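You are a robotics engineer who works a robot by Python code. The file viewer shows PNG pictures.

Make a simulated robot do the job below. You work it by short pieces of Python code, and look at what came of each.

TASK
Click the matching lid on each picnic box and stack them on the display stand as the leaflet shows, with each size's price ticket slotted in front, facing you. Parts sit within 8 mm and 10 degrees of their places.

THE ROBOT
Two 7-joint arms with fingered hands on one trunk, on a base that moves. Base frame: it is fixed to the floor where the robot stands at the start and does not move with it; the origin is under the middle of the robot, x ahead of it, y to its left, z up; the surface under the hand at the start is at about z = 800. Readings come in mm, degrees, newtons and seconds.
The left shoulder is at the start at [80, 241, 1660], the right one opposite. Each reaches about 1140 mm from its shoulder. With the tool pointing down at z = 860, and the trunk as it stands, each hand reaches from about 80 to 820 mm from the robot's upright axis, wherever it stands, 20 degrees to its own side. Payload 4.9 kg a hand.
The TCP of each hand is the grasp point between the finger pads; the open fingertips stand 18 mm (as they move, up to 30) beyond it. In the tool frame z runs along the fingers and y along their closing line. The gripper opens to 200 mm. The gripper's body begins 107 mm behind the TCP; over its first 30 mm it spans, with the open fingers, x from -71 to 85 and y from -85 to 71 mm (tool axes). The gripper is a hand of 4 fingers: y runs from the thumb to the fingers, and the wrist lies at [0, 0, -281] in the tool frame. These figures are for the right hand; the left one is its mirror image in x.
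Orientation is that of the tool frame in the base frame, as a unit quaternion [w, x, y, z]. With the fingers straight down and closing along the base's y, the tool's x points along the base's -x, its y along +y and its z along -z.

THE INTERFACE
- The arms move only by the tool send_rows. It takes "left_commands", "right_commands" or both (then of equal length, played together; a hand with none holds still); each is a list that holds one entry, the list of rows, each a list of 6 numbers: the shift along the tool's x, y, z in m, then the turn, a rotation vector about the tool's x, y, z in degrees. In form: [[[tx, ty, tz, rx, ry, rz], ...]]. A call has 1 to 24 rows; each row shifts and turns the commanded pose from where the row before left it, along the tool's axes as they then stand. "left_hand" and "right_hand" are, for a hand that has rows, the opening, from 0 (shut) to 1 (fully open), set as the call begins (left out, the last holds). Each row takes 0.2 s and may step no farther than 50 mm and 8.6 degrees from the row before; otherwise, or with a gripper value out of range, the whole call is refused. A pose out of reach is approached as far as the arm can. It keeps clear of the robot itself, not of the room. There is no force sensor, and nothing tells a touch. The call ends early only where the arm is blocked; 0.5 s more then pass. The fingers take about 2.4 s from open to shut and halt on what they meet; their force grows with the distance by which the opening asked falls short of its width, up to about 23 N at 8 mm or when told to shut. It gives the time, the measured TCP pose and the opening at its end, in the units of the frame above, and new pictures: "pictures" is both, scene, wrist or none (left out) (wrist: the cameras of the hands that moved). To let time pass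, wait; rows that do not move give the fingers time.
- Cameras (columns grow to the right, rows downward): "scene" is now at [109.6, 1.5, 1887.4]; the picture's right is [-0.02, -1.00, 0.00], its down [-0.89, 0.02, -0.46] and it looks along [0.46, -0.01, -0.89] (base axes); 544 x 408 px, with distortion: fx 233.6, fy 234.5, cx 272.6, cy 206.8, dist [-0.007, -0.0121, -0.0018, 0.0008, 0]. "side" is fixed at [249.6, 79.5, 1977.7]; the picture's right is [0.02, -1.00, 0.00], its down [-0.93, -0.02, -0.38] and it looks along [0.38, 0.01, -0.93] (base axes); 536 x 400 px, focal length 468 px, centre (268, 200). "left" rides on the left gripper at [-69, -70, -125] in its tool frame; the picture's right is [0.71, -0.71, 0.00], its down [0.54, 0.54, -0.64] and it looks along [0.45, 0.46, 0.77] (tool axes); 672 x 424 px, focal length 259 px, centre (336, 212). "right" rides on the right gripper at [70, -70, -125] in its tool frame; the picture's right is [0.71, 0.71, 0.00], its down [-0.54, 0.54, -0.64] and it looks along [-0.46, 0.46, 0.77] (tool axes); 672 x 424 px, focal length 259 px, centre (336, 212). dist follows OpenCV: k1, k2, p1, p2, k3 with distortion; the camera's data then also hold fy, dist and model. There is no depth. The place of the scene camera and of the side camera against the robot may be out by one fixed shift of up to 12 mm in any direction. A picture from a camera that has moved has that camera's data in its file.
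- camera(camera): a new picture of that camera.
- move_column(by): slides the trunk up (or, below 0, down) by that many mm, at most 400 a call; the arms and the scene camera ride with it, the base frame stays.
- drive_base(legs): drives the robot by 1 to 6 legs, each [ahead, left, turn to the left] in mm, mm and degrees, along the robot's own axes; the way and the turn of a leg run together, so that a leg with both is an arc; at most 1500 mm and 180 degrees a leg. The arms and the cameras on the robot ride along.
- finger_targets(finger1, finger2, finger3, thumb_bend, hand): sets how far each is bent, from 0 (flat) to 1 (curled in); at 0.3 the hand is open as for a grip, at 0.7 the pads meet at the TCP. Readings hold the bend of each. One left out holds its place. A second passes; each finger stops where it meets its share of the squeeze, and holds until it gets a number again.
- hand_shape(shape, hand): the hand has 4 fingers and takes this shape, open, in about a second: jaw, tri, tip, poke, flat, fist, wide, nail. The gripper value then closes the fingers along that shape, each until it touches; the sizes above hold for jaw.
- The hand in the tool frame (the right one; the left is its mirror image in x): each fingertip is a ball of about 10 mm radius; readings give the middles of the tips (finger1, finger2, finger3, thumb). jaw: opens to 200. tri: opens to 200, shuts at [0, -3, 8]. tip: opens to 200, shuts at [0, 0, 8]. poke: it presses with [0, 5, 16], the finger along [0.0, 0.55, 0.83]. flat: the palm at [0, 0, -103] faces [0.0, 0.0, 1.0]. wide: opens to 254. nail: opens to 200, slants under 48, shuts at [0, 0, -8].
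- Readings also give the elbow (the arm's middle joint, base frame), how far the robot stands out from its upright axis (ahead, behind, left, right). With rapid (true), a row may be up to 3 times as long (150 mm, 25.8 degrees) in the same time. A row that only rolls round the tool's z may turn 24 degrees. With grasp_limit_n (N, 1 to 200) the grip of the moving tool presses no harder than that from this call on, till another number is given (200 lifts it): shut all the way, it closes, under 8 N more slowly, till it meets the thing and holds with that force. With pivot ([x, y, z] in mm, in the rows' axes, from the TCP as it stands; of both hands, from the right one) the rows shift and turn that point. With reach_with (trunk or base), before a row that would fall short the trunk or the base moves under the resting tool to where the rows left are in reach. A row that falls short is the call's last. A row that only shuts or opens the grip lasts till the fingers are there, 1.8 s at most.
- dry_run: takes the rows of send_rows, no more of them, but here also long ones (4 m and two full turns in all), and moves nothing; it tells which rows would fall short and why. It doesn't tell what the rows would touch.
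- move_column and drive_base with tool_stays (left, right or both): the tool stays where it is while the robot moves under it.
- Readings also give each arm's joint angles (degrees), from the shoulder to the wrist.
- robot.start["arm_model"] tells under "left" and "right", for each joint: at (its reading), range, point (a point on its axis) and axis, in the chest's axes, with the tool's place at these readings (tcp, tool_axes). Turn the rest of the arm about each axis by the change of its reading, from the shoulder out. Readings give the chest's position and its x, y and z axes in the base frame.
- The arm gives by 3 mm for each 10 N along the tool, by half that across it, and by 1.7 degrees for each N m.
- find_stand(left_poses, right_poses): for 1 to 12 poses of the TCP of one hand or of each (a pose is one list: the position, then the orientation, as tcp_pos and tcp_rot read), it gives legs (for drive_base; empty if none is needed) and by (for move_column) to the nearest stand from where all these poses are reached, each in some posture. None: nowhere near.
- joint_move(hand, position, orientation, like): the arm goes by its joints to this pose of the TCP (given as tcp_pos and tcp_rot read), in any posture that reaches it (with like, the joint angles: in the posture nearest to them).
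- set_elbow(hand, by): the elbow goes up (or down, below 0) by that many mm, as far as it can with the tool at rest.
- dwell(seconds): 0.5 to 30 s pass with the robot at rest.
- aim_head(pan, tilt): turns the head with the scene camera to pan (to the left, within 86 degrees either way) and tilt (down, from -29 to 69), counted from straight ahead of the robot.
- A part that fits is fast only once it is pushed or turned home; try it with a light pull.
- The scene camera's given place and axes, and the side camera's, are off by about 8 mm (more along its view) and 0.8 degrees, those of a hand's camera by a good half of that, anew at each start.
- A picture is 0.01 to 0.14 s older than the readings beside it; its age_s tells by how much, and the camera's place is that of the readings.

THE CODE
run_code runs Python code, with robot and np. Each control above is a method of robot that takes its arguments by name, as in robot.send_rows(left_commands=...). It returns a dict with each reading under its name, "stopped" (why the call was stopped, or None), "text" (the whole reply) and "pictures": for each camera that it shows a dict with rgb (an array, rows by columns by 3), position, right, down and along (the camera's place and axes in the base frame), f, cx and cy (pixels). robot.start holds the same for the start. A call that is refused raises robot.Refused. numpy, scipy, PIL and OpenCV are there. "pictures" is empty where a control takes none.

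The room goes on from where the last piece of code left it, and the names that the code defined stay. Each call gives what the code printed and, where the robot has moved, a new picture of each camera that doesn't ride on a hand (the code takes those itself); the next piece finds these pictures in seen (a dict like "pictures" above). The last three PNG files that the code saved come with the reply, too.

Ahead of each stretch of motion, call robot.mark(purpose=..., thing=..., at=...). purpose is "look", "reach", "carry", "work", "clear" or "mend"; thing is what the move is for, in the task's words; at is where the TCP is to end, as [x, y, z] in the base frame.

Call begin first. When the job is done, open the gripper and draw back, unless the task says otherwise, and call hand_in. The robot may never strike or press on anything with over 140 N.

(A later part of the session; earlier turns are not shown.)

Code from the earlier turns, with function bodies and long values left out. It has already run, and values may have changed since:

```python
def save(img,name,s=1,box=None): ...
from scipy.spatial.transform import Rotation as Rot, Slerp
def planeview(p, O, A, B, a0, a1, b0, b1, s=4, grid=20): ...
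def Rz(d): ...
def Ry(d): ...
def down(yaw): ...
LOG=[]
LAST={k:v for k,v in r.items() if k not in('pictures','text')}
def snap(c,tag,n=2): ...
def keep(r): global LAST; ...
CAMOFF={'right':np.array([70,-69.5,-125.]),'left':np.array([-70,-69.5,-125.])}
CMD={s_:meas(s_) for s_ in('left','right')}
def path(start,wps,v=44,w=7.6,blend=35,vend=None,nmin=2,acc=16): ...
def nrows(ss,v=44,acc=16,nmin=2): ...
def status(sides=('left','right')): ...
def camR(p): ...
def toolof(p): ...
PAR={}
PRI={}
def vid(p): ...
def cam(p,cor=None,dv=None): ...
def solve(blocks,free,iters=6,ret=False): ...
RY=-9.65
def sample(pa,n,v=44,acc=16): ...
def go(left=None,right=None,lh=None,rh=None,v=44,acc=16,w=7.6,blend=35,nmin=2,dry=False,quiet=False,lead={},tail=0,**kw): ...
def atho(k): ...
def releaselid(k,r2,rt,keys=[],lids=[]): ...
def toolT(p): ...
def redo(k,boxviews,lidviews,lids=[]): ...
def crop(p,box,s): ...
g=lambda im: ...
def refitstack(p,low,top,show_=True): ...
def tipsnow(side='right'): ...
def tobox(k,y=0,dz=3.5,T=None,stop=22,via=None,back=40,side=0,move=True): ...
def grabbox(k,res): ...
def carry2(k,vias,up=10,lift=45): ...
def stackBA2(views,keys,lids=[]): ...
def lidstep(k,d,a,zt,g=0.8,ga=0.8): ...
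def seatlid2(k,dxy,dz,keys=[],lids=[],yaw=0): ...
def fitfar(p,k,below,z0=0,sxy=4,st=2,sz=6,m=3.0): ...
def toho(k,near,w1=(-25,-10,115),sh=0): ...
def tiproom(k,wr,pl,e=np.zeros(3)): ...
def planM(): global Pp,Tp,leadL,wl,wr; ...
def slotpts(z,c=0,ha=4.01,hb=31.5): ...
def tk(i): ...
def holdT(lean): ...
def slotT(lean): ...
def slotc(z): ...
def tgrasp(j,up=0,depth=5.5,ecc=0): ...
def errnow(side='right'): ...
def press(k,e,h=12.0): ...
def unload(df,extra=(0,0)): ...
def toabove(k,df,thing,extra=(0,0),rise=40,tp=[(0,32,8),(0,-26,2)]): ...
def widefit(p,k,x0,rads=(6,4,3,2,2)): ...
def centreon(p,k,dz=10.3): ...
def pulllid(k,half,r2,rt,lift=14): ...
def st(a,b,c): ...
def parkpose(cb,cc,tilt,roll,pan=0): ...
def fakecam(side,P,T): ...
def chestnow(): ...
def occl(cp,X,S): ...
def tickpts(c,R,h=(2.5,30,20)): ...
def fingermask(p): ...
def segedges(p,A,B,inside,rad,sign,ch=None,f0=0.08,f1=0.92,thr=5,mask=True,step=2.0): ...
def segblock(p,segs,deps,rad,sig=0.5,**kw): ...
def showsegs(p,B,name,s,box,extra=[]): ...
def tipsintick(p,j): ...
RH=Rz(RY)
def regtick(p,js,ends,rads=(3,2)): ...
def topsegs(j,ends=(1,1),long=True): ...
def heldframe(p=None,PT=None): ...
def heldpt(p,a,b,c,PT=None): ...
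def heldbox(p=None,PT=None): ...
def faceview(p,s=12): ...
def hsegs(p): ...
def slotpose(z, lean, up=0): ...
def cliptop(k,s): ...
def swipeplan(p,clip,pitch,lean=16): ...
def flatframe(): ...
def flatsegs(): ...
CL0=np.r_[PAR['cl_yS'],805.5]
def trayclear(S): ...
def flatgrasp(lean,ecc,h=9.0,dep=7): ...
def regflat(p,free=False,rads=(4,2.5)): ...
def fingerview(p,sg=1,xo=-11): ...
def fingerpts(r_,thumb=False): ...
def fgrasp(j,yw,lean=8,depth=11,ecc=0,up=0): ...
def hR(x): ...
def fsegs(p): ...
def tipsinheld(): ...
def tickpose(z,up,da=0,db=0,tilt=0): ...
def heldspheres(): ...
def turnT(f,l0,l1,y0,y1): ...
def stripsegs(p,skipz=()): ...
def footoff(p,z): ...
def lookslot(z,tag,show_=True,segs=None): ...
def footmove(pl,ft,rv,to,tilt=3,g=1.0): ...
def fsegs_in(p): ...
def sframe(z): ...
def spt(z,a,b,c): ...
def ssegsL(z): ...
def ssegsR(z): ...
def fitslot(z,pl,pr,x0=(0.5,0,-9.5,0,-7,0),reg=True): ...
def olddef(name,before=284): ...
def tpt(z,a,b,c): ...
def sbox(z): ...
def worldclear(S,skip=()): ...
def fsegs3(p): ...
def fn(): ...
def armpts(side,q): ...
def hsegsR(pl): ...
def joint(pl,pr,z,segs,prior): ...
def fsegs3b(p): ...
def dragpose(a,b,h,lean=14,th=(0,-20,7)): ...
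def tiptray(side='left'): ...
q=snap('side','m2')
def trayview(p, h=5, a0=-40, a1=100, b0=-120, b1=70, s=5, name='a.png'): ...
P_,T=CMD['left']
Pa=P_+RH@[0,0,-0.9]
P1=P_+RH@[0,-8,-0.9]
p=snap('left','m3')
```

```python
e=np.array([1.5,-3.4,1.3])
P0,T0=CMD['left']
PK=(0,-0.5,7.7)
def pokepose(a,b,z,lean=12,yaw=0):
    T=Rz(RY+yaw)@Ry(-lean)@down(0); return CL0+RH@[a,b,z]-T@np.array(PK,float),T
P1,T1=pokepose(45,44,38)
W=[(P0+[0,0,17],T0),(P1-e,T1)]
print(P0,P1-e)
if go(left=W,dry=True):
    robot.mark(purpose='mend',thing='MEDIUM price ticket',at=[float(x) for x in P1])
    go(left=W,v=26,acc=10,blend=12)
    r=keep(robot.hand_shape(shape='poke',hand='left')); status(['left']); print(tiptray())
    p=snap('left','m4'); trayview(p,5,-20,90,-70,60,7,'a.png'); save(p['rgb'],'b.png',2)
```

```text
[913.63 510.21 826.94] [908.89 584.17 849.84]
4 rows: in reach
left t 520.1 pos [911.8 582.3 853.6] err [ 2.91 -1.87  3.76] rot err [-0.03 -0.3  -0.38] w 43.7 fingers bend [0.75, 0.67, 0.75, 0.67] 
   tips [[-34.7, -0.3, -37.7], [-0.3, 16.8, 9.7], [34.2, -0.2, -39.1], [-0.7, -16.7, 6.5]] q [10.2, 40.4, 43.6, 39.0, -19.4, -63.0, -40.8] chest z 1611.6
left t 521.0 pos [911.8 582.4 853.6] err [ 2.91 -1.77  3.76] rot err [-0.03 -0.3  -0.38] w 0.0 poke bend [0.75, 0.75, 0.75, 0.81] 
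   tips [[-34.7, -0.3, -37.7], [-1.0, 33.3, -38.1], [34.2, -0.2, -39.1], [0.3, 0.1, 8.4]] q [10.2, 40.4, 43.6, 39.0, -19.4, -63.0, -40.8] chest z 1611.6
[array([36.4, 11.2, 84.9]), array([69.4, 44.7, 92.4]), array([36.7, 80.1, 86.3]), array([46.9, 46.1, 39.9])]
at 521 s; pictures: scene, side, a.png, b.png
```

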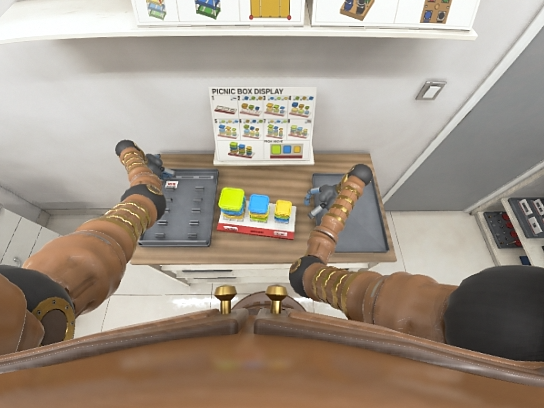

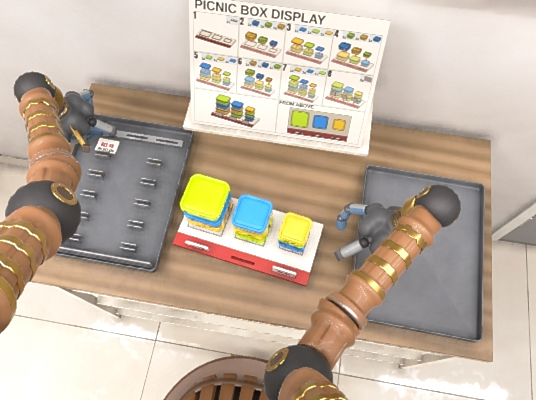

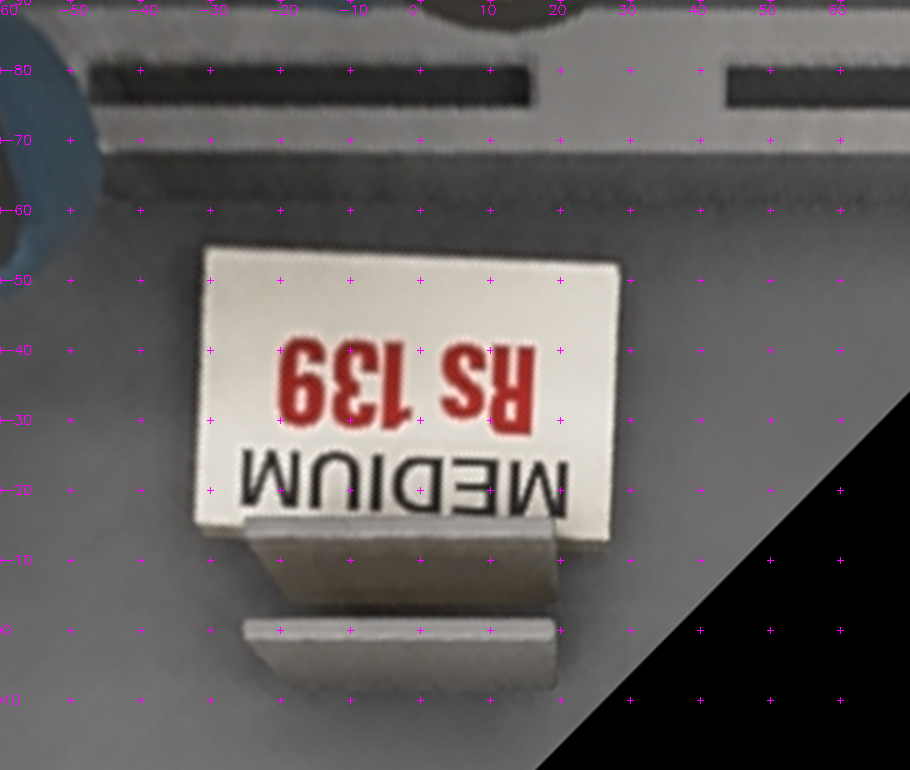

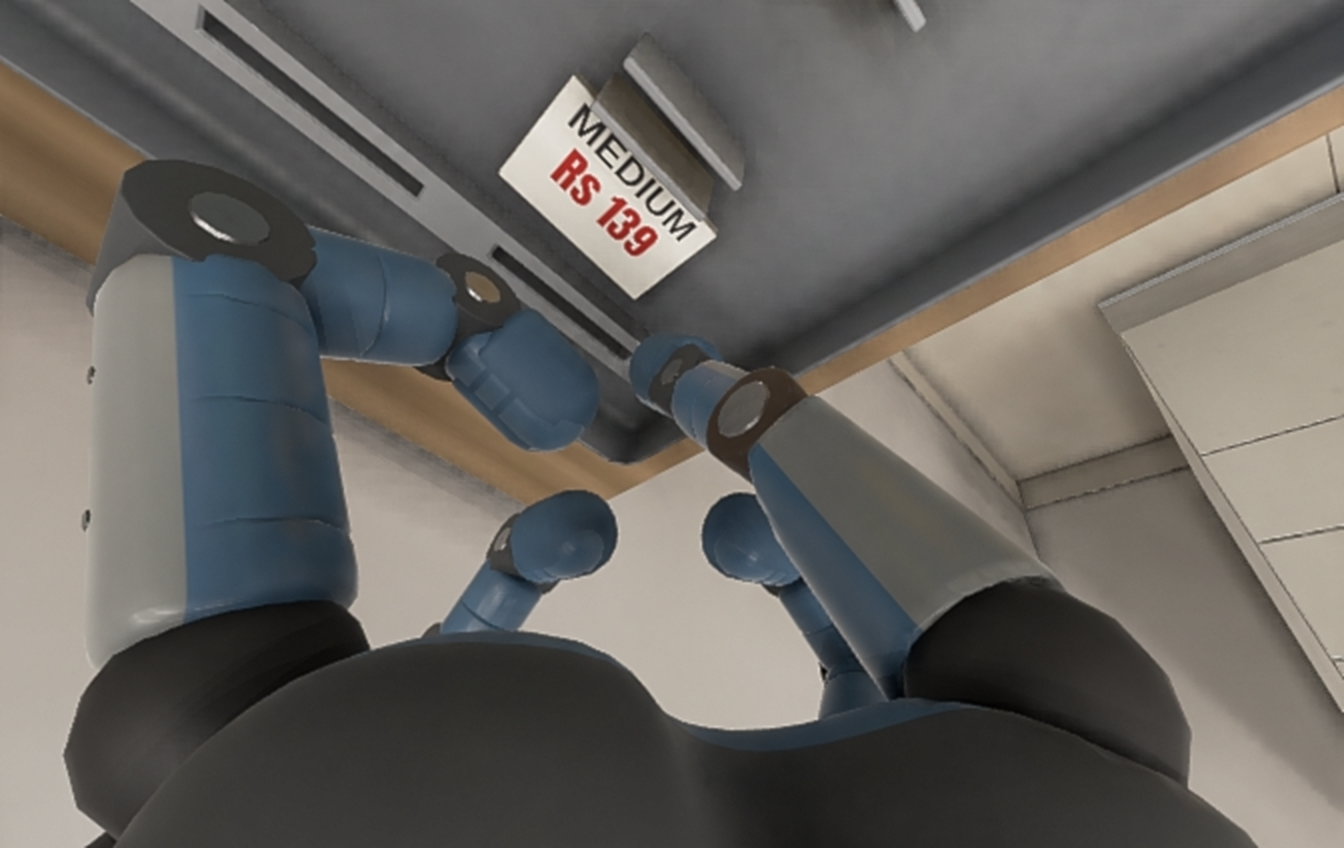

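```python
p=[x for x in LOG if x.get('tag')=='m4'][0]
PAR['flat'][:]=np.r_[CL0+RH@[33.7,1.7,4.95],RY-2,0,0]
def flat3():
    L=flatsegs(); o,R=flatframe(); t,w,h=PAR['tdim']; f=lambda a,b:o+R@[a*h,b*w,0]
    return [L[0],L[2],L[3],(f(-1,-1),f(-1,-0.8),o,1),(f(-1,0.87),f(-1,1),o,1)]
for rad in (3,2):
    b=segblock(p,flat3,['flat','tdim'],rad); sd=solve([b],[vid(p)],6)
print(PAR[vid(p)],sd,np.bincount(b[0].idx),np.median(np.abs(b[0]())))
O,T=toolof(p); print('tool-cmd',O-CMD['left'][0],'tip',(O+T@np.array(PK)-CL0)@RH)
showsegs(p,[b],'a.png',6,(230,10,400,170))
# quasi-static push with a sticking finger
def simpush(c,th,pts,cg=30,step=0.5):
    c=np.array(c,float); th=np.radians(th); out=[]; R=lambda t:np.array([[np.cos(t),-np.sin(t)],[np.sin(t),np.cos(t)]])
    F=np.array(pts[0],float)
    for q in pts[1:]:
        n=int(np.linalg.norm(np.array(q)-F)/step); d=(np.array(q)-F)/n
        for i in range(n):
            F=F+d; l=R(th).T@(F-c)
            if l[1]>29.8+8: continue
            r=R(th)@[l[0],29.8]; Mx=np.eye(2)+np.outer([-r[1],r[0]],[-r[1],r[0]])/cg**2
            f=np.linalg.solve(Mx,d); c=c+f; th+=(r[0]*f[1]-r[1]*f[0])/cg**2
            k=R(th).T@(np.array([8,-20.2])-c)      # clip corner
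            if k[0]>-20 and abs(k[1])<29.8:
                pen=k[0]+20; lev=29.8-k[1]
                if lev>8:
                    dt=pen/lev; h=c+r; th+=dt; c=h-R(dt)@r
        out.append((np.round(c,1).tolist(),round(np.degrees(th),1),np.round(R(th).T@(F-c),1).tolist()))
    return out
for cg in (22,30,36):
  for a0 in (42,45,48):
    print(cg,a0,simpush((33.7,1.7),-2,[(a0,44),(a0,10),(a0,-20),(a0-28,-50)],cg))
```

```text
[ 0.   -0.04  0.17  0.01 -0.01 -0.04] {'dv_344': array([0.25, 0.26, 0.38, 0.07, 0.07, 0.07])} [39 22 45  5  2] 0.29174994740558147
tool-cmd [ 3.06 -1.82  5.24] tip [46.29 45.82 41.94]
22 42 [([27.7, -25.6], np.float64(-14.1), [5.2, 38.1]), ([19.2, -50.5], np.float64(-33.0), [2.5, 38.0]), ([-6.0, -82.5], np.float64(-26.3), [3.5, 38.0])]
22 45 [([27.5, -24.9], np.float64(-14.7), [8.1, 38.2]), ([18.2, -47.5], np.float64(-36.9), [4.9, 38.1]), ([-11.2, -76.0], np.float64(-40.7), [4.3, 38.1])]
22 48 [([27.6, -24.2], np.float64(-14.6), [11.1, 38.3]), ([18.4, -44.8], np.float64(-38.1), [8.0, 37.8]), ([-13.1, -69.2], np.float64(-50.4), [6.3, 37.8])]
30 42 [([29.2, -26.3], np.float64(-10.8), [5.7, 38.1]), ([23.3, -53.3], np.float64(-23.5), [3.9, 38.0]), ([0.4, -85.9], np.float64(-12.6), [5.4, 38.0])]
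30 45 [([27.9, -25.1], np.float64(-13.7), [8.3, 38.2]), ([20.7, -50.0], np.float64(-30.2), [5.9, 38.1]), ([-6.6, -80.6], np.float64(-28.6), [6.1, 38.1])]
30 48 [([27.6, -24.2], np.float64(-14.6), [11.1, 38.3]), ([20.1, -46.9], np.float64(-33.2), [8.7, 37.8]), ([-9.8, -74.6], np.float64(-38.7), [7.9, 37.8])]
36 42 [([30.1, -26.7], np.float64(-9.0), [6.0, 38.1]), ([25.6, -54.6], np.float64(-18.5), [4.6, 38.0]), ([2.9, -86.9], np.float64(-7.6), [6.2, 38.0])]
36 45 [([29.0, -25.7], np.float64(-11.4), [8.6, 38.2]), ([23.3, -52.1], np.float64(-23.9), [6.8, 38.1]), ([-2.7, -83.5], np.float64(-19.4), [7.4, 38.1])]
36 48 [([28.1, -24.6], np.float64(-13.6), [11.3, 38.3]), ([21.7, -49.2], np.float64(-28.7), [9.0, 38.2]), ([-6.9, -78.5], np.float64(-30.4), [8.8, 38.2])]
at 521 s; pictures: a.png
```

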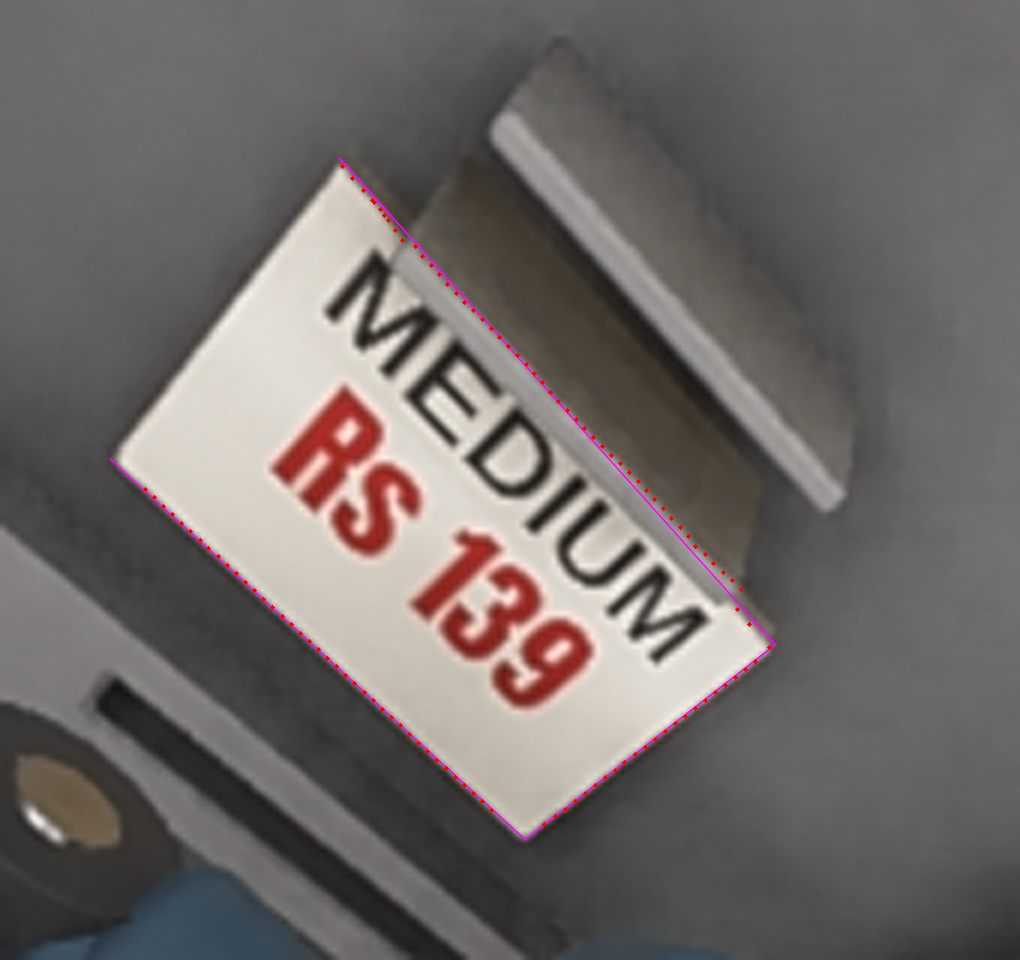

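```python
def flat3():
    L=flatsegs(); return [L[0],L[1],L[2]]
PAR[vid(p)][:]=0; PRI[vid(p)]=(np.zeros(6),np.array([2,2,3,.08,.08,.08]))
for rad in (3,2):
    b=segblock(p,flat3,['flat','tdim'],rad); sd=solve([b],[vid(p)],6)
print(PAR[vid(p)],sd,np.bincount(b[0].idx),np.median(np.abs(b[0]())))
O,T=toolof(p); print('tool-cmd',O-CMD['left'][0],'tip',(O+T@np.array(PK)-CL0)@RH)
r=robot.camera(camera='left'); print(r['text'][:1500]); print(r['pictures']['left']['position'],p['position'])
for x in LOG[-12:]:
    if x['cam']=='left':
        c=cam(x,np.zeros(6),np.zeros(6)); RC=Rot.from_rotvec(np.radians([-37.95,15.68,-43.08])).as_matrix(); T=camR(c)@RC.T
        print(x['tag'],c['position']-T@CAMOFF['left'],x['r']['left_tcp_pos'])
```

```text
[-0.6  -0.27  1.1  -0.02  0.    0.04] {'dv_344': array([0.31, 0.26, 0.31, 0.08, 0.08, 0.07])} [39 26 22] 0.09596321857293982
tool-cmd [ 2.36 -1.96  6.11] tip [45.62 45.56 42.82]
taken
[806.9 529.8 962.4] [806.9 529.8 962.4]
S free [518.17  26.61 835.71] [516.9, 26.8, 835.4]
over flat 3 [924.8  543.91 850.57] [923.9, 543.9, 850.1]
m0 [924.8  543.91 850.57] [923.9, 543.9, 850.1]
m1 [925.12 545.09 830.66] [923.6, 545.2, 830.0]
m2 [916.8  515.29 829.89] [915.1, 515.2, 828.3]
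m3 [916.52 508.81 828.98] [916.4, 506.9, 829.7]
m4 [911.89 582.44 854.88] [911.8, 582.4, 853.6]
at 521 s; pictures: none, as the robot has not moved
```

```python
P0,T0=CMD['left']
P1=P0+RH@[-1,-1.5,-30]
robot.mark(purpose='mend',thing='MEDIUM price ticket',at=[float(x) for x in P1])
go(left=[(P1,T0)],v=14,acc=7)
print(tiptray())
def regticket(p,segs,fixed=True):
    PRI[vid(p)]=(np.zeros(6),np.array([2,2,3,.08,.08,.08]))
    for rad in (4,2.5,2):
        b=segblock(p,segs,['flat','tdim'],rad); sd=solve([b],[vid(p)],6)
    print('dv',PAR[vid(p)],np.bincount(b[0].idx),np.median(np.abs(b[0]())).round(2))
    O,T=toolof(p); print('tool-cmd',O-CMD['left'][0],'tip',(O+T@np.array(PK)-CL0)@RH); return b
p=snap('left','m5'); b=regticket(p,flat3); showsegs(p,[b],'a.png',6,(230,40,420,230))
```

```text
left t 522.3 pos [909.4 581.3 823. ] err [ 1.75 -1.56  3.16] rot err [-0.03 -0.3  -0.38] w 0.0 poke bend [0.75, 0.75, 0.75, 0.81] 
   tips [[-34.7, -0.3, -37.7], [-1.0, 33.3, -38.1], [34.2, -0.2, -39.1], [0.3, 0.1, 8.4]] q [14.9, 43.2, 42.0, 27.2, -21.6, -55.4, -39.3] chest z 1611.6
[array([34.3,  9.7, 54.3]), array([67.2, 43.2, 61.8]), array([34.5, 78.6, 55.7]), array([44.7, 44.6,  9.3])]
dv [-1.9  -0.25  2.23 -0.03  0.01  0.05] [43 27 19] 0.13
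tool-cmd [ 2.23 -1.03  5.64] tip [44.36 44.94 12.34]
at 522 s; pictures: scene, side, a.png
```

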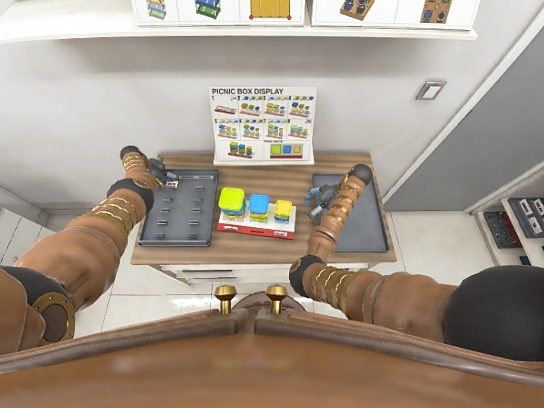

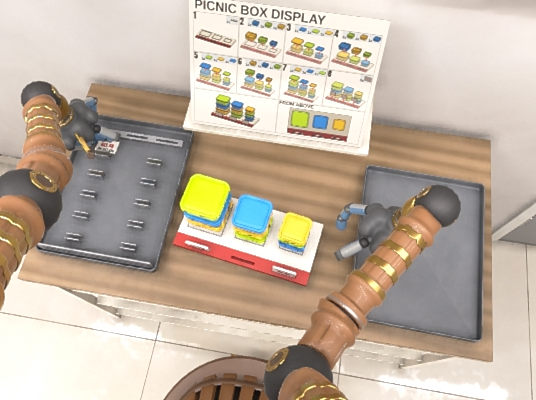

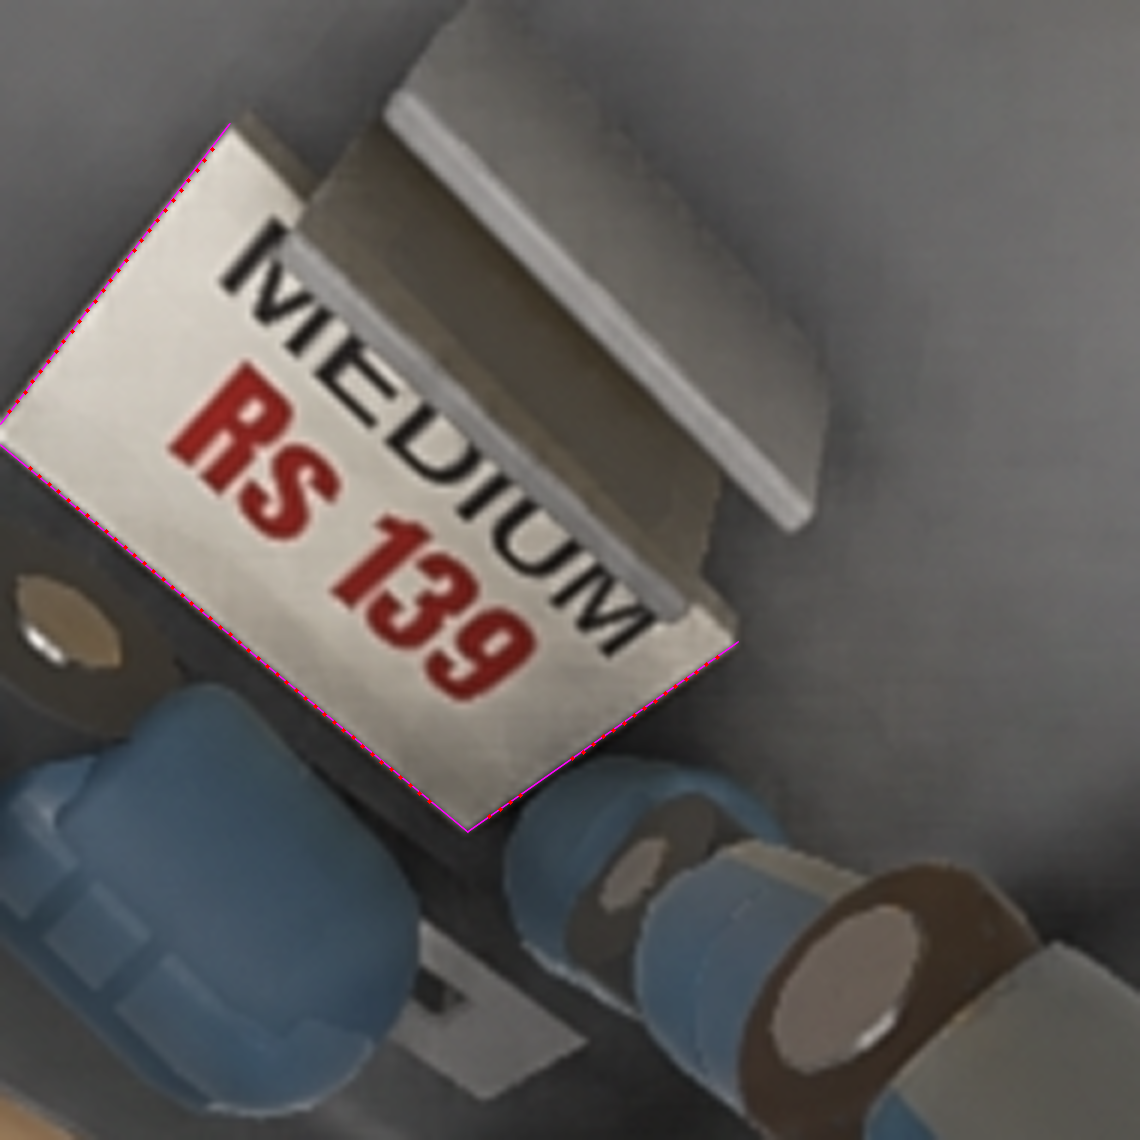

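```python
P0,T0=CMD['left']
P1=P0+RH@[0.5,-62,0]
robot.mark(purpose='mend',thing='MEDIUM price ticket',at=[float(x) for x in P1])
go(left=[(P0+RH@[0.5,-6,-0.6],T0),(P1,T0)],v=9,acc=5,blend=3)
print(tiptray())
p=snap('left','m6'); trayview(p,3,-40,90,-120,30,6,'a.png')
```

```text
left t 524.3 pos [899.5 518.4 822.8] err [ 1.75 -3.25  2.96] rot err [ 0.12 -0.47 -0.36] w 0.0 poke bend [0.75, 0.75, 0.75, 0.81] 
   tips [[-34.7, -0.3, -37.7], [-1.0, 33.3, -38.1], [34.2, -0.2, -39.1], [0.3, 0.1, 8.4]] q [3.0, 37.6, 47.2, 40.2, -20.5, -60.0, -37.0] chest z 1611.6
[array([ 35. , -54.1,  53.9]), array([ 67.9, -20.6,  61.7]), array([35.2, 14.8, 55.6]), array([ 45.5, -19. ,   9.1])]
at 524 s; pictures: scene, side, a.png
```

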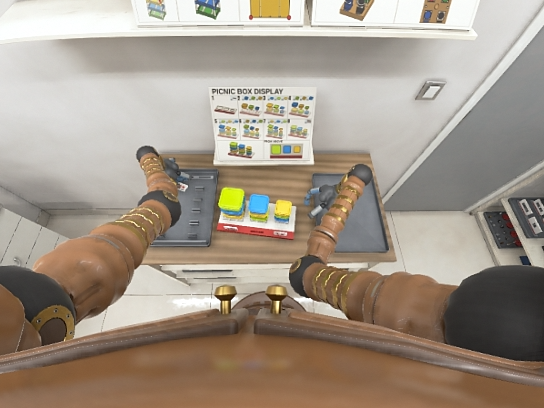

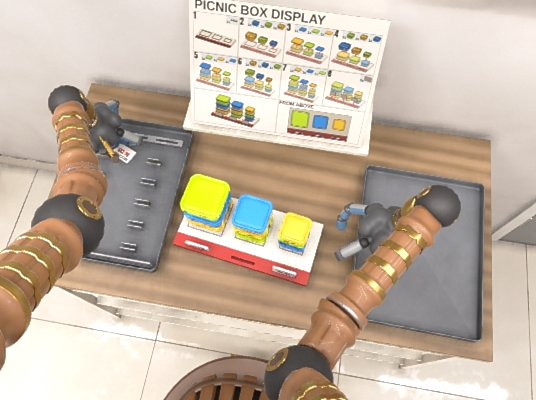

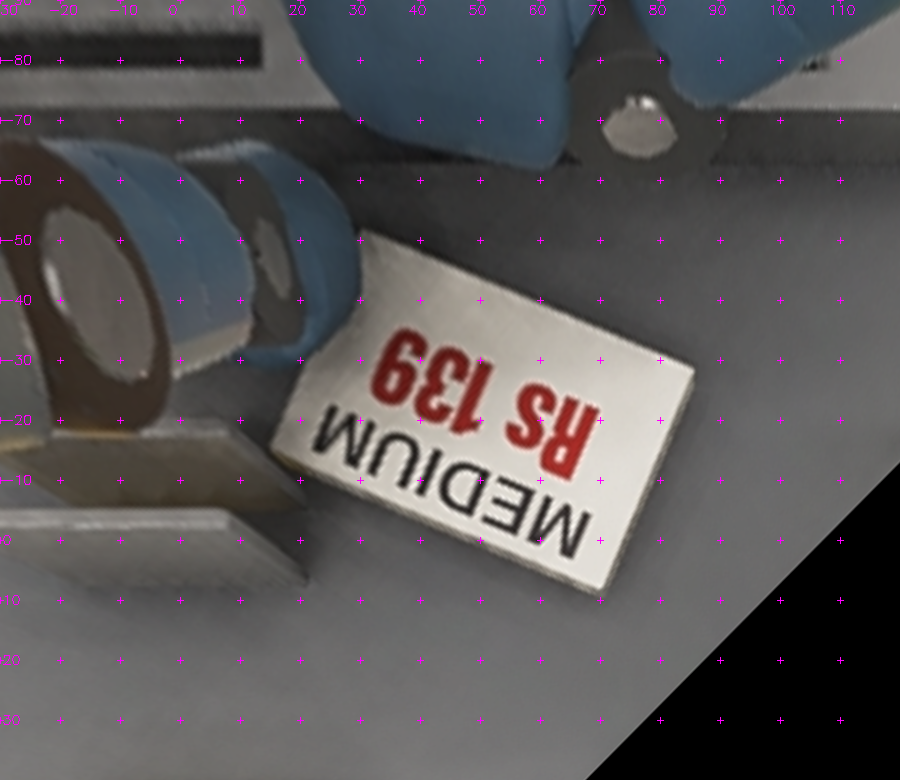

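```python
for cg in (30,36):
  for pts in ([(45,-19),(42,-28),(14,-54)],[(45,-19),(40,-27),(10,-52)],[(45,-19),(38,-27),(6,-50)],[(45,-19),(36,-28),(12,-46)]):
    print(cg,pts,simpush((21.5,-50.3),-23.5,pts,cg))
print(robot.start['arm_model']['left'])
```

```text
30 [(45, -19), (42, -28), (14, -54)] [([17.0, -58.0], np.float64(-27.1), [8.6, 38.1]), ([-9.5, -85.3], np.float64(-23.6), [9.1, 38.1])]
30 [(45, -19), (40, -27), (10, -52)] [([15.9, -57.8], np.float64(-24.9), [8.9, 38.1]), ([-10.8, -85.4], np.float64(-17.3), [10.0, 38.0])]
30 [(45, -19), (38, -27), (6, -50)] [([14.6, -58.4], np.float64(-23.3), [9.1, 38.1]), ([-12.1, -85.2], np.float64(-11.3), [10.8, 38.0])]
30 [(45, -19), (36, -28), (12, -46)] [([13.0, -59.7], np.float64(-22.4), [9.2, 38.1]), ([-7.4, -80.4], np.float64(-14.1), [10.4, 38.0])]
36 [(45, -19), (42, -28), (14, -54)] [([17.3, -58.2], np.float64(-26.4), [8.6, 38.1]), ([-9.4, -85.3], np.float64(-23.3), [9.1, 38.1])]
36 [(45, -19), (40, -27), (10, -52)] [([16.0, -57.9], np.float64(-24.6), [8.9, 38.1]), ([-11.4, -85.0], np.float64(-18.5), [9.8, 38.1])]
36 [(45, -19), (38, -27), (6, -50)] [([14.6, -58.4], np.float64(-23.3), [9.1, 38.1]), ([-13.3, -84.4], np.float64(-13.9), [10.5, 38.0])]
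36 [(45, -19), (36, -28), (12, -46)] [([12.9, -59.6], np.float64(-22.6), [9.2, 38.1]), ([-8.2, -79.8], np.float64(-16.0), [10.2, 38.0])]
{'at': [26.54, 2.42, 3.59, 112.02, -0.13, -114.32, 59.82], 'range': [[-107.0, 107.0], [-66.0, 124.0], [-147.0, 147.0], [2.0, 147.0], [-164.0, 164.0], [-115.0, 115.0], [-172.0, 172.0]], 'point': [[74.5, 238.2, 111.1], [74.9, 238.4, 0.7], [80.3, 241.2, -133.3], [128.9, 268.3, -444.1], [247.7, 337.3, -426.7], [468.2, 465.6, -309.7], [468.6, 465.8, -379.7]], 'axis': [[-0.0031, -0.0015, 1.0], [0.4468, -0.8946, 0.0], [-0.0409, -0.0204, 0.999], [0.5019, -0.8649, 0.0029], [-0.7856, -0.4572, -0.4168], [0.5027, -0.8645, 0.0008], [-0.0052, -0.0021, 1.0]], 'slides': [False, False, False, False, False, False, False], 'tcp': [469.7, 466.2, -590.4], 'tool_axes': [[-1.0, 0.0, -0.0052], [0.0, 1.0, 0.0021], [0.0052, 0.0021, -1.0]]}
at 524 s; pictures: none, as the robot has not moved
```

```python
P0,T0=CMD['left']
Pa=P0+RH@[-7,-9,0]; Pb=P0+RH@[-37,-29,0]
Tn=down(RY-14); Pn=CL0+RH@[-8.5,-72,62]-[1.8,-2.8,3]
go(left=[(Pb,T0),(Pn,Tn)],dry=True)
robot.mark(purpose='mend',thing='MEDIUM price ticket',at=[float(x) for x in Pb])
pa=path(CMD['left'],[(Pa,T0),(Pb,T0)],9,7.6,5); n=nrows(pa[0],9,5); L1=sample(pa,n,9,5)
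go(left=[(Pb+RH@[3,3,12],T0),(Pn,Tn)],lead={'left':L1},v=24,acc=8,w=5,blend=8)
r=keep(robot.hand_shape(shape='nail',hand='left')); status(['left']); print(tiptray())
p=snap('left','m7'); trayview(p,3,-70,70,-150,0,6,'a.png'); save(p['rgb'],'b.png',2)
```

```text
6 rows: in reach
left t 527.6 pos [838.6 474.7 867.2] err [ 1.1  -3.29  2.7 ] rot err [ 0.32 -0.07 -0.43] w 0.0 poke bend [0.75, 0.75, 0.75, 0.8] 
   tips [[-34.7, -0.3, -37.7], [-1.0, 33.3, -38.1], [34.2, -0.2, -39.1], [0.3, 0.1, 8.4]] q [-6.2, 32.1, 43.0, 56.6, -21.6, -81.5, -43.3] chest z 1611.6
left t 528.5 pos [838.7 474.9 867.2] err [ 1.2  -3.09  2.7 ] rot err [ 0.32 -0.07 -0.43] w 194.2 nail bend [0.02, 0.31, 0.03, 0.32] 
   tips [[-139.0, -0.2, -8.1], [-0.4, 106.6, 9.1], [139.1, -0.3, -7.8], [-0.3, -105.1, 9.8]] q [-6.1, 32.2, 43.0, 56.5, -21.6, -81.5, -43.2] chest z 1611.6
[array([ -43.9, -207. ,   69. ]), array([ 94.1, -99.3,  52.5]), array([25.3, 62.4, 70.3]), array([-110.9,  -46.4,   52. ])]
at 528 s; pictures: scene, side, a.png, b.png
```

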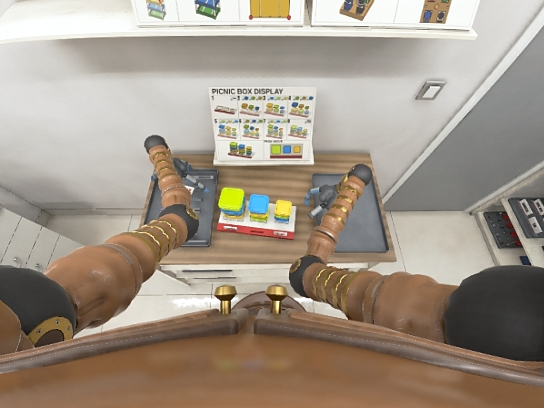

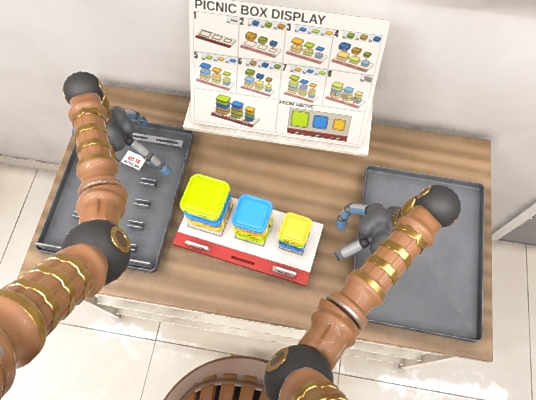

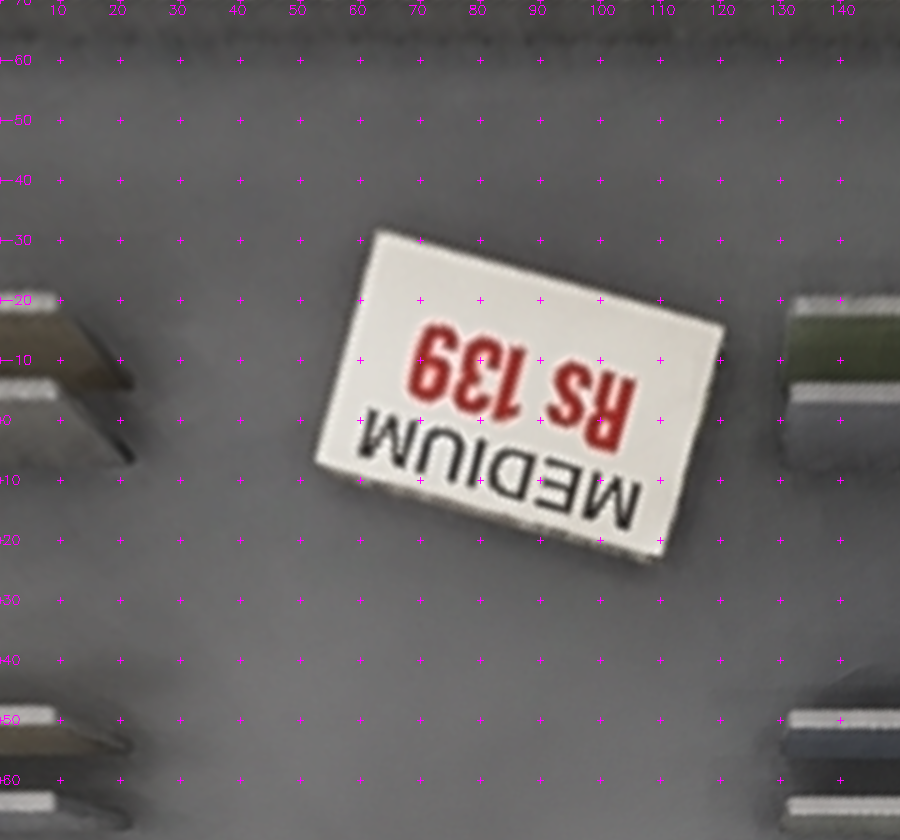

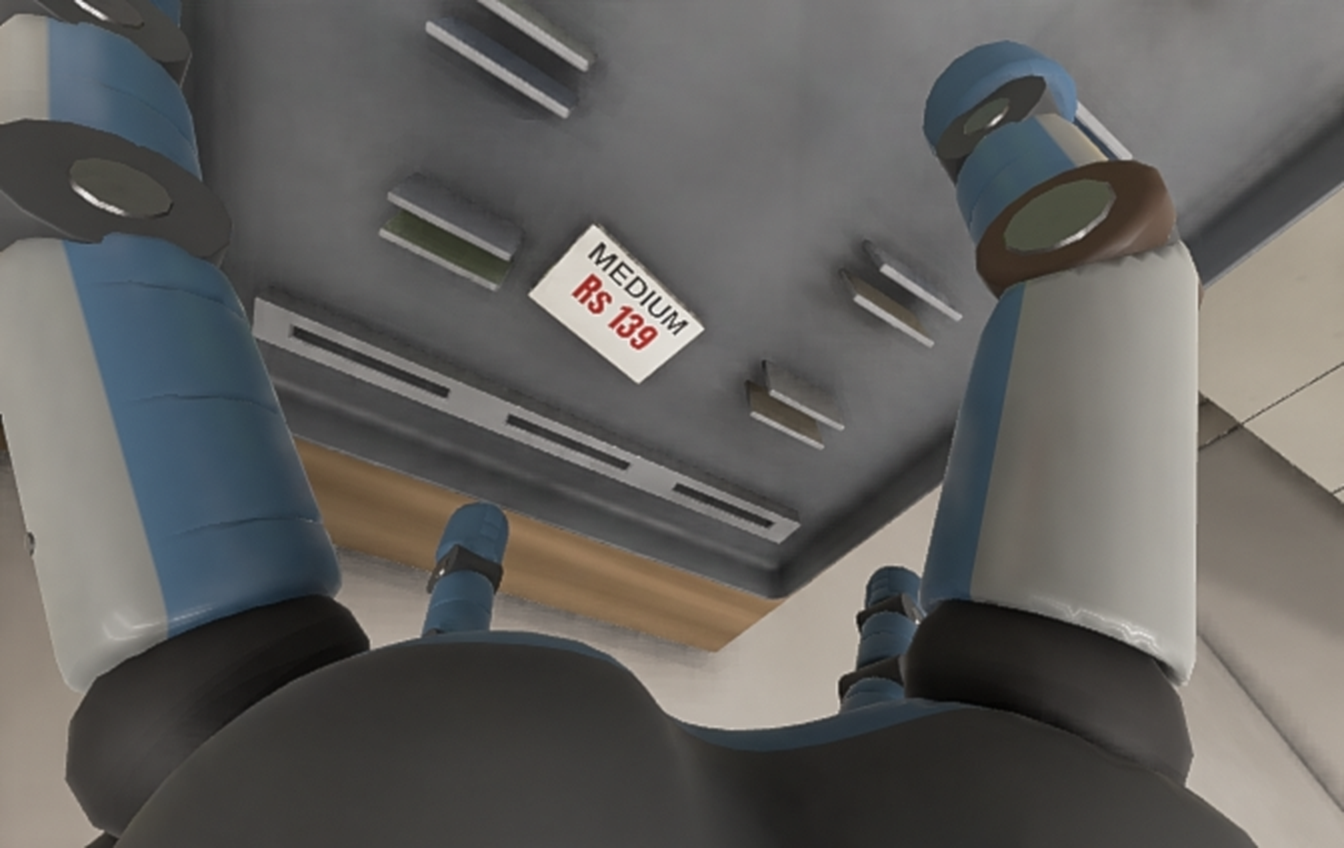

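```python
p=[x for x in LOG if x.get('tag')=='m7'][0]
PAR['flat'][:]=np.r_[CL0+RH@[4.5,-86.5,3],RY-15.3,0,0]
PRI['flat']=(PAR['flat'].copy(),np.array([10,10,5,10,.01,.01]))
for rad in (3,2):
    b=segblock(p,flatsegs,['flat','tdim'],rad); sd=solve([b],['flat'],6)
print(PAR['flat'],(PAR['flat'][:3]-CL0)@RH,PAR['flat'][3]-RY,sd,np.bincount(b[0].idx),np.median(np.abs(b[0]())))
O,T=toolof(p); print('tool-cmd',O-CMD['left'][0])
showsegs(p,[b],'a.png',6,(240,90,380,210))
o,R=flatframe(); R=Rz(PAR['flat'][3])
Tn=down(PAR['flat'][3]); e=O-CMD['left'][0]
Pn=o+R@[0,10,0]+[0,0,32]-e
robot.mark(purpose='reach',thing='MEDIUM price ticket',at=[float(x) for x in Pn+e])
go(left=[(Pn,Tn)],lh=0.24,v=4,acc=2,nmin=9)
print(tiptray())
p=snap('left','m8'); save(p['rgb'],'b.png',2)
```

```text
[849.08 458.63 809.3  -25.06   0.     0.  ] [  3.92 -86.69   3.8 ] -15.412658030673162 {'flat': array([0.19, 0.07, 0.36, 0.2 , 0.01, 0.01])} [29 20 18 32] 0.11946923368429316
tool-cmd [ 3.09 -2.75  4.04]
left t 530.8 pos [850.1 467.  841. ] err [-0.13 -3.44  3.75] rot err [-0.13 -0.22 -0.51] w 59.3 nail bend [0.0, 0.63, 0.0, 0.54] 
   tips [[-140.2, -0.5, -8.4], [0.2, 35.1, -5.1], [144.8, -0.4, -13.0], [0.1, -41.6, 4.3]] q [-3.1, 34.9, 41.6, 47.3, -22.9, -75.5, -43.0] chest z 1611.6
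[array([ -35.5, -212.9,   44. ]), array([ 37.3, -87.7,  40.8]), array([42.8, 61.1, 48.4]), array([-36.4, -66.8,  31. ])]
at 531 s; pictures: scene, side, a.png, b.png
```

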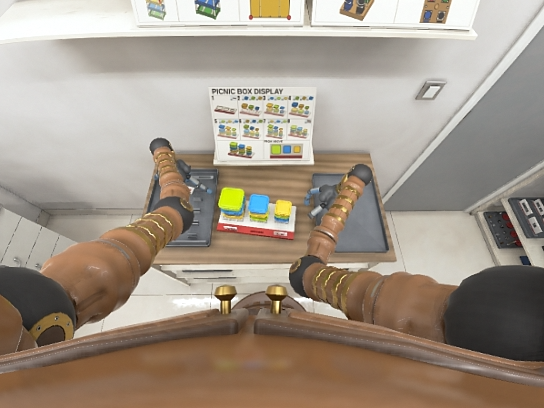

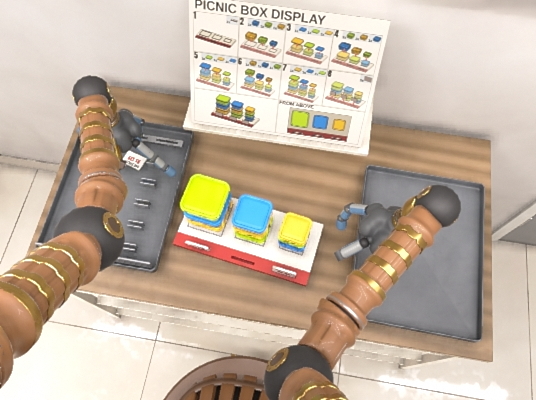

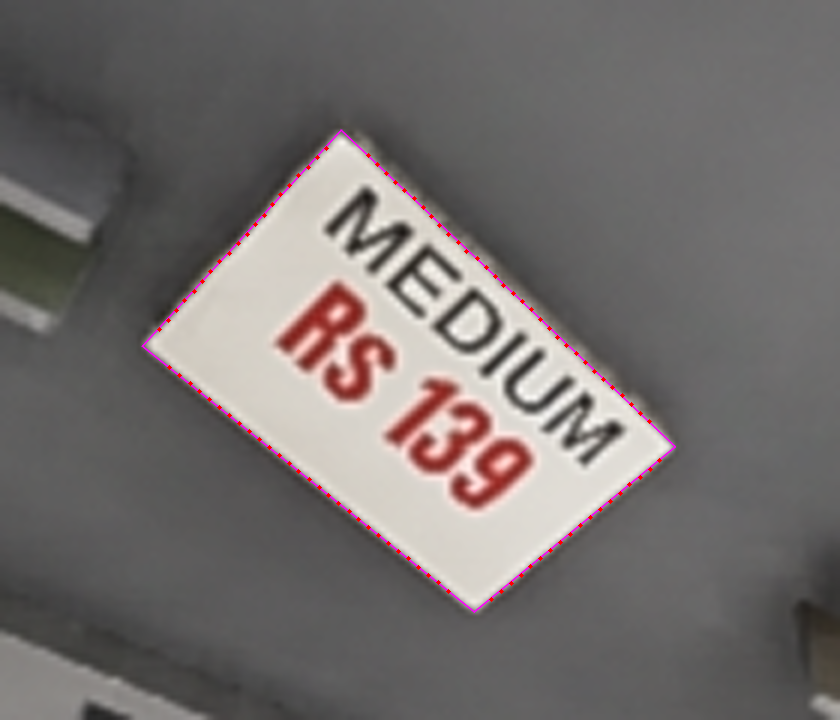

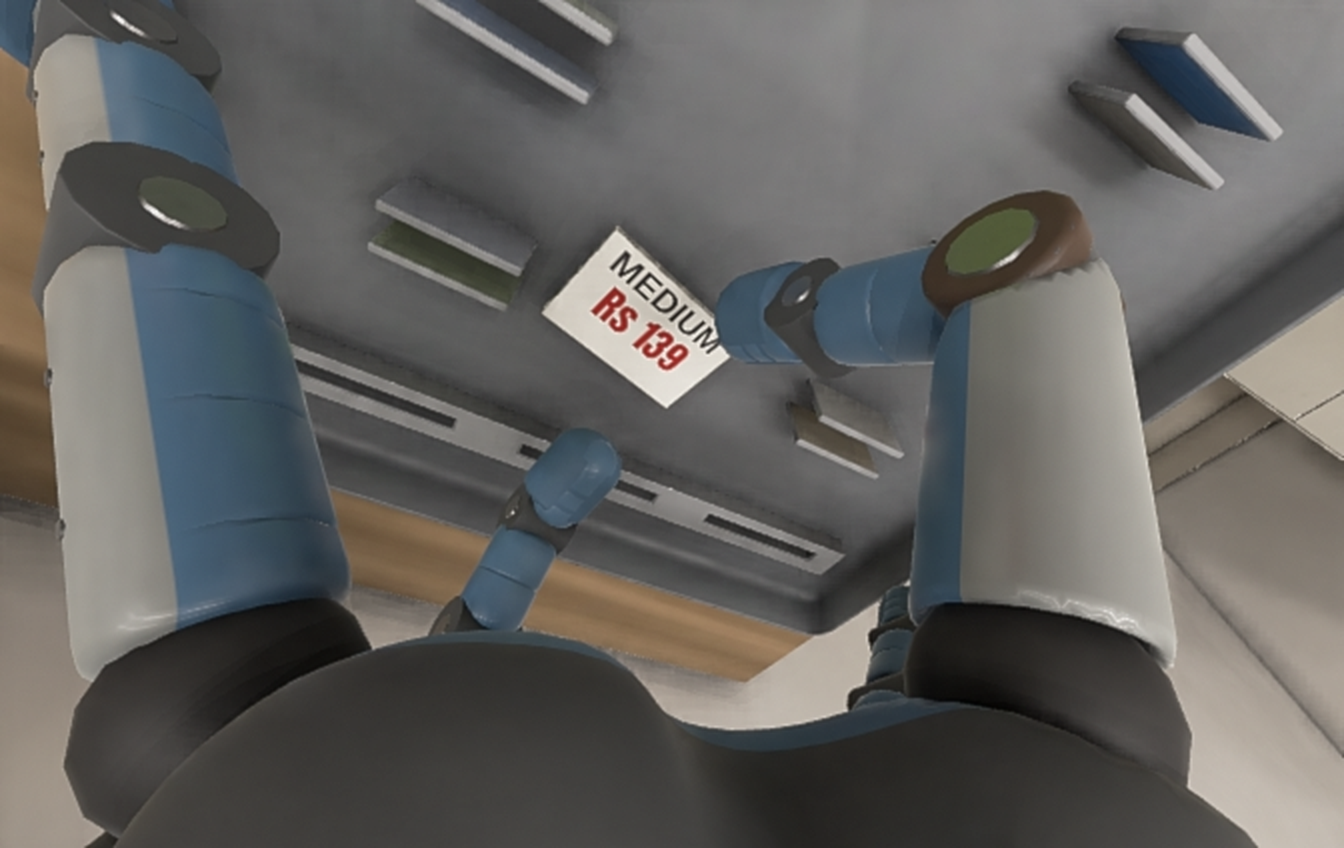

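```python
r=robot.dry_run(left_commands=[[[0,0,0,0,0,0]]]); print({k:v for k,v in r.items() if k!='pictures'})
print(tipsnow('left'))
p=snap('left','m9'); save(p['rgb'],'b.png',4,(230,90,520,300))
```

```text
{'stopped': None, 'text': 'every row is in reach\nleft fingertips at the last pose, as now bent (base frame): [[791.0, 341.0, 846.0], [881.0, 453.0, 847.0], [914.0, 599.0, 853.0], [820.0, 482.0, 843.0]]', 'every row is in reach': '', 'left fingertips at the last pose, as now bent (base frame)': [[791.0, 341.0, 846.0], [881.0, 453.0, 847.0], [914.0, 599.0, 853.0], [820.0, 482.0, 843.0]]}
[[-142.3    1.2   -8.7]
 [  -2.8   35.3   -9.7]
 [ 143.5    3.3  -15.7]
 [  -2.3  -32.3   -5.7]]
at 531 s; pictures: scene, side, b.png
```

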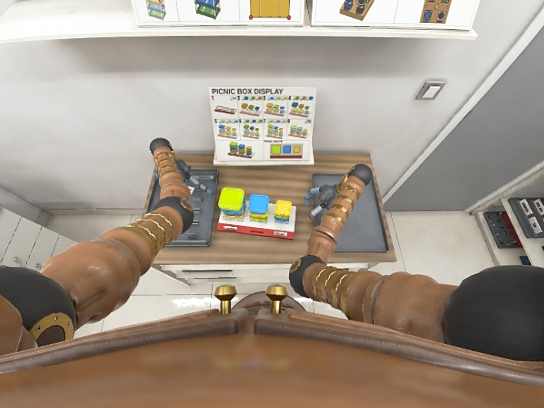

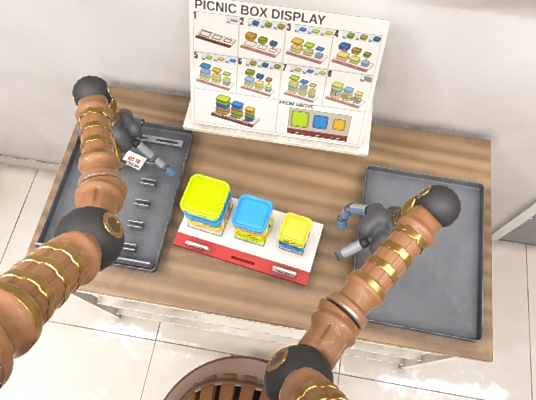

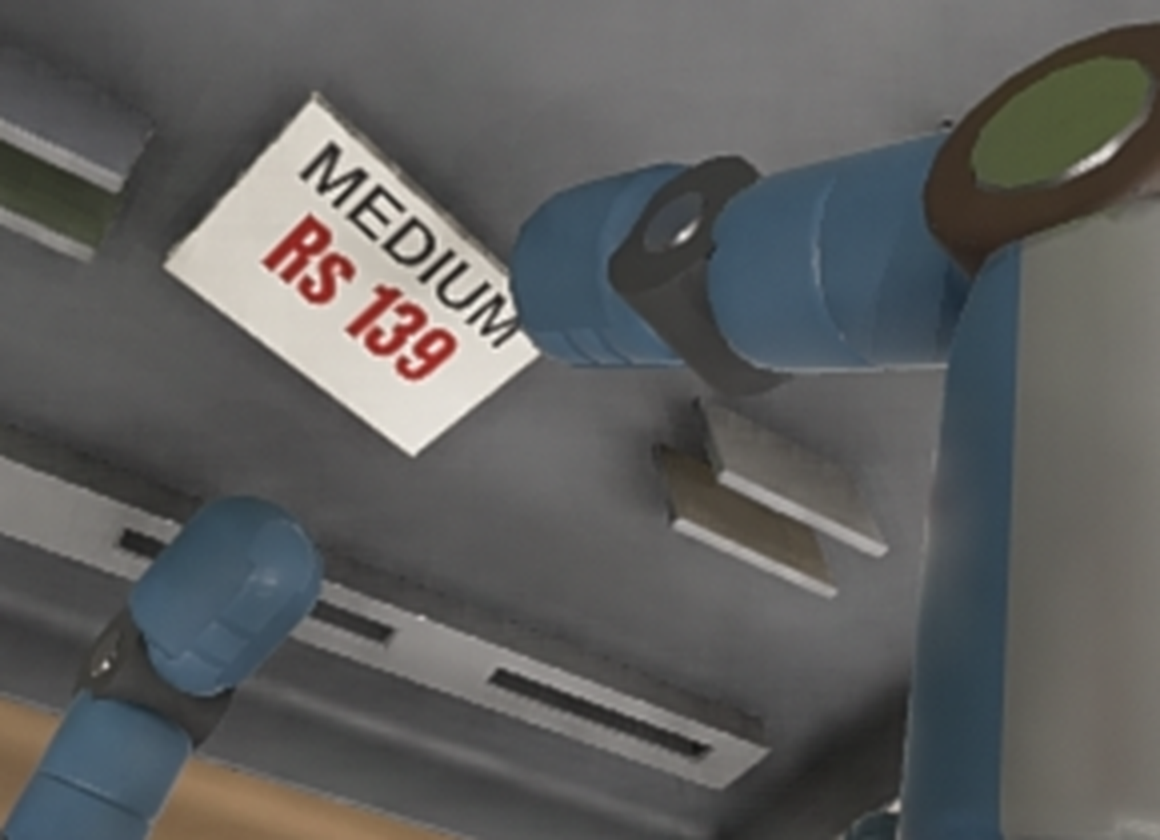

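```python
def flatfit(p,segs=None,rads=(4,2.5,2)):
    PRI[vid(p)]=(np.zeros(6),np.array([2,2,3,.1,.1,.1]))
    for rad in rads:
        b=segblock(p,segs or flatsegs,['flat','tdim'],rad); sd=solve([b],[vid(p)],6)
    O,T=toolof(p); o=PAR['flat'][:3]-[0,0,4.92]; R=Rz(PAR['flat'][3])
    print('dv',PAR[vid(p)],np.bincount(b[0].idx),np.median(np.abs(b[0]())).round(2),'tool-cmd',O-CMD['left'][0],'TCP from ticket centre/floor',R.T@(O-o),'rot',np.degrees(Rot.from_matrix(T@down(PAR['flat'][3]).T).as_rotvec()))
    return b,O,T
b,O,T=flatfit(p)
o=PAR['flat'][:3]-[0,0,4.92]; R=Rz(PAR['flat'][3])
tgt=o+R@[0,10,0]+[0,0,12.5]
P0,T0=CMD['left']; P1=P0+tgt-O
robot.mark(purpose='reach',thing='MEDIUM price ticket',at=[float(x) for x in tgt])
go(left=[(P1,T0)],v=9,acc=5)
print(tiptray())
p=snap('left','m10'); b,O,T=flatfit(p); showsegs(p,[b],'a.png',5,(230,90,470,290))
print([R.T@(O+T@np.array(t)-o) for t in LAST['left_fingertips']])
```

```text
dv [-0.93 -0.6  -0.2  -0.04 -0.01 -0.02] [32 23 17 29] 0.16 tool-cmd [ 1.96 -3.37  4.09] TCP from ticket centre/floor [-0.76  8.96 36.96] rot [-0.02 -0.15 -0.47]
left t 532.2 pos [851.3 468.6 814.8] err [-0.06 -2.46  2.01] rot err [-0.13 -0.22 -0.51] w 48.5 nail bend [0.0, 0.65, 0.0, 0.55] 
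   tips [[-146.0, 0.3, -12.7], [0.1, 33.2, -8.3], [145.6, -0.4, -13.7], [-0.2, -33.8, -8.1]] q [0.1, 36.8, 40.7, 39.4, -24.2, -70.2, -42.0] chest z 1611.6
[array([ -35.4, -216.9,   22.1]), array([ 36.4, -85.5,  17.7]), array([43.9, 63.7, 22.9]), array([-28.2, -67.4,  17.2])]
dv [-0.14 -1.14  0.27 -0.04 -0.02 -0.05] [36 26 22 30] 0.17 tool-cmd [ 2.16 -2.48  3.35] TCP from ticket centre/floor [-0.19 10.89 11.76] rot [-0.08 -0.25 -0.36]
[array([  -0.85, -135.11,   24.37]), array([32.97, 10.78, 20.21]), array([  0.25, 156.49,  25.55]), array([-34.03,  10.9 ,  19.71])]
at 532 s; pictures: scene, side, a.png
```

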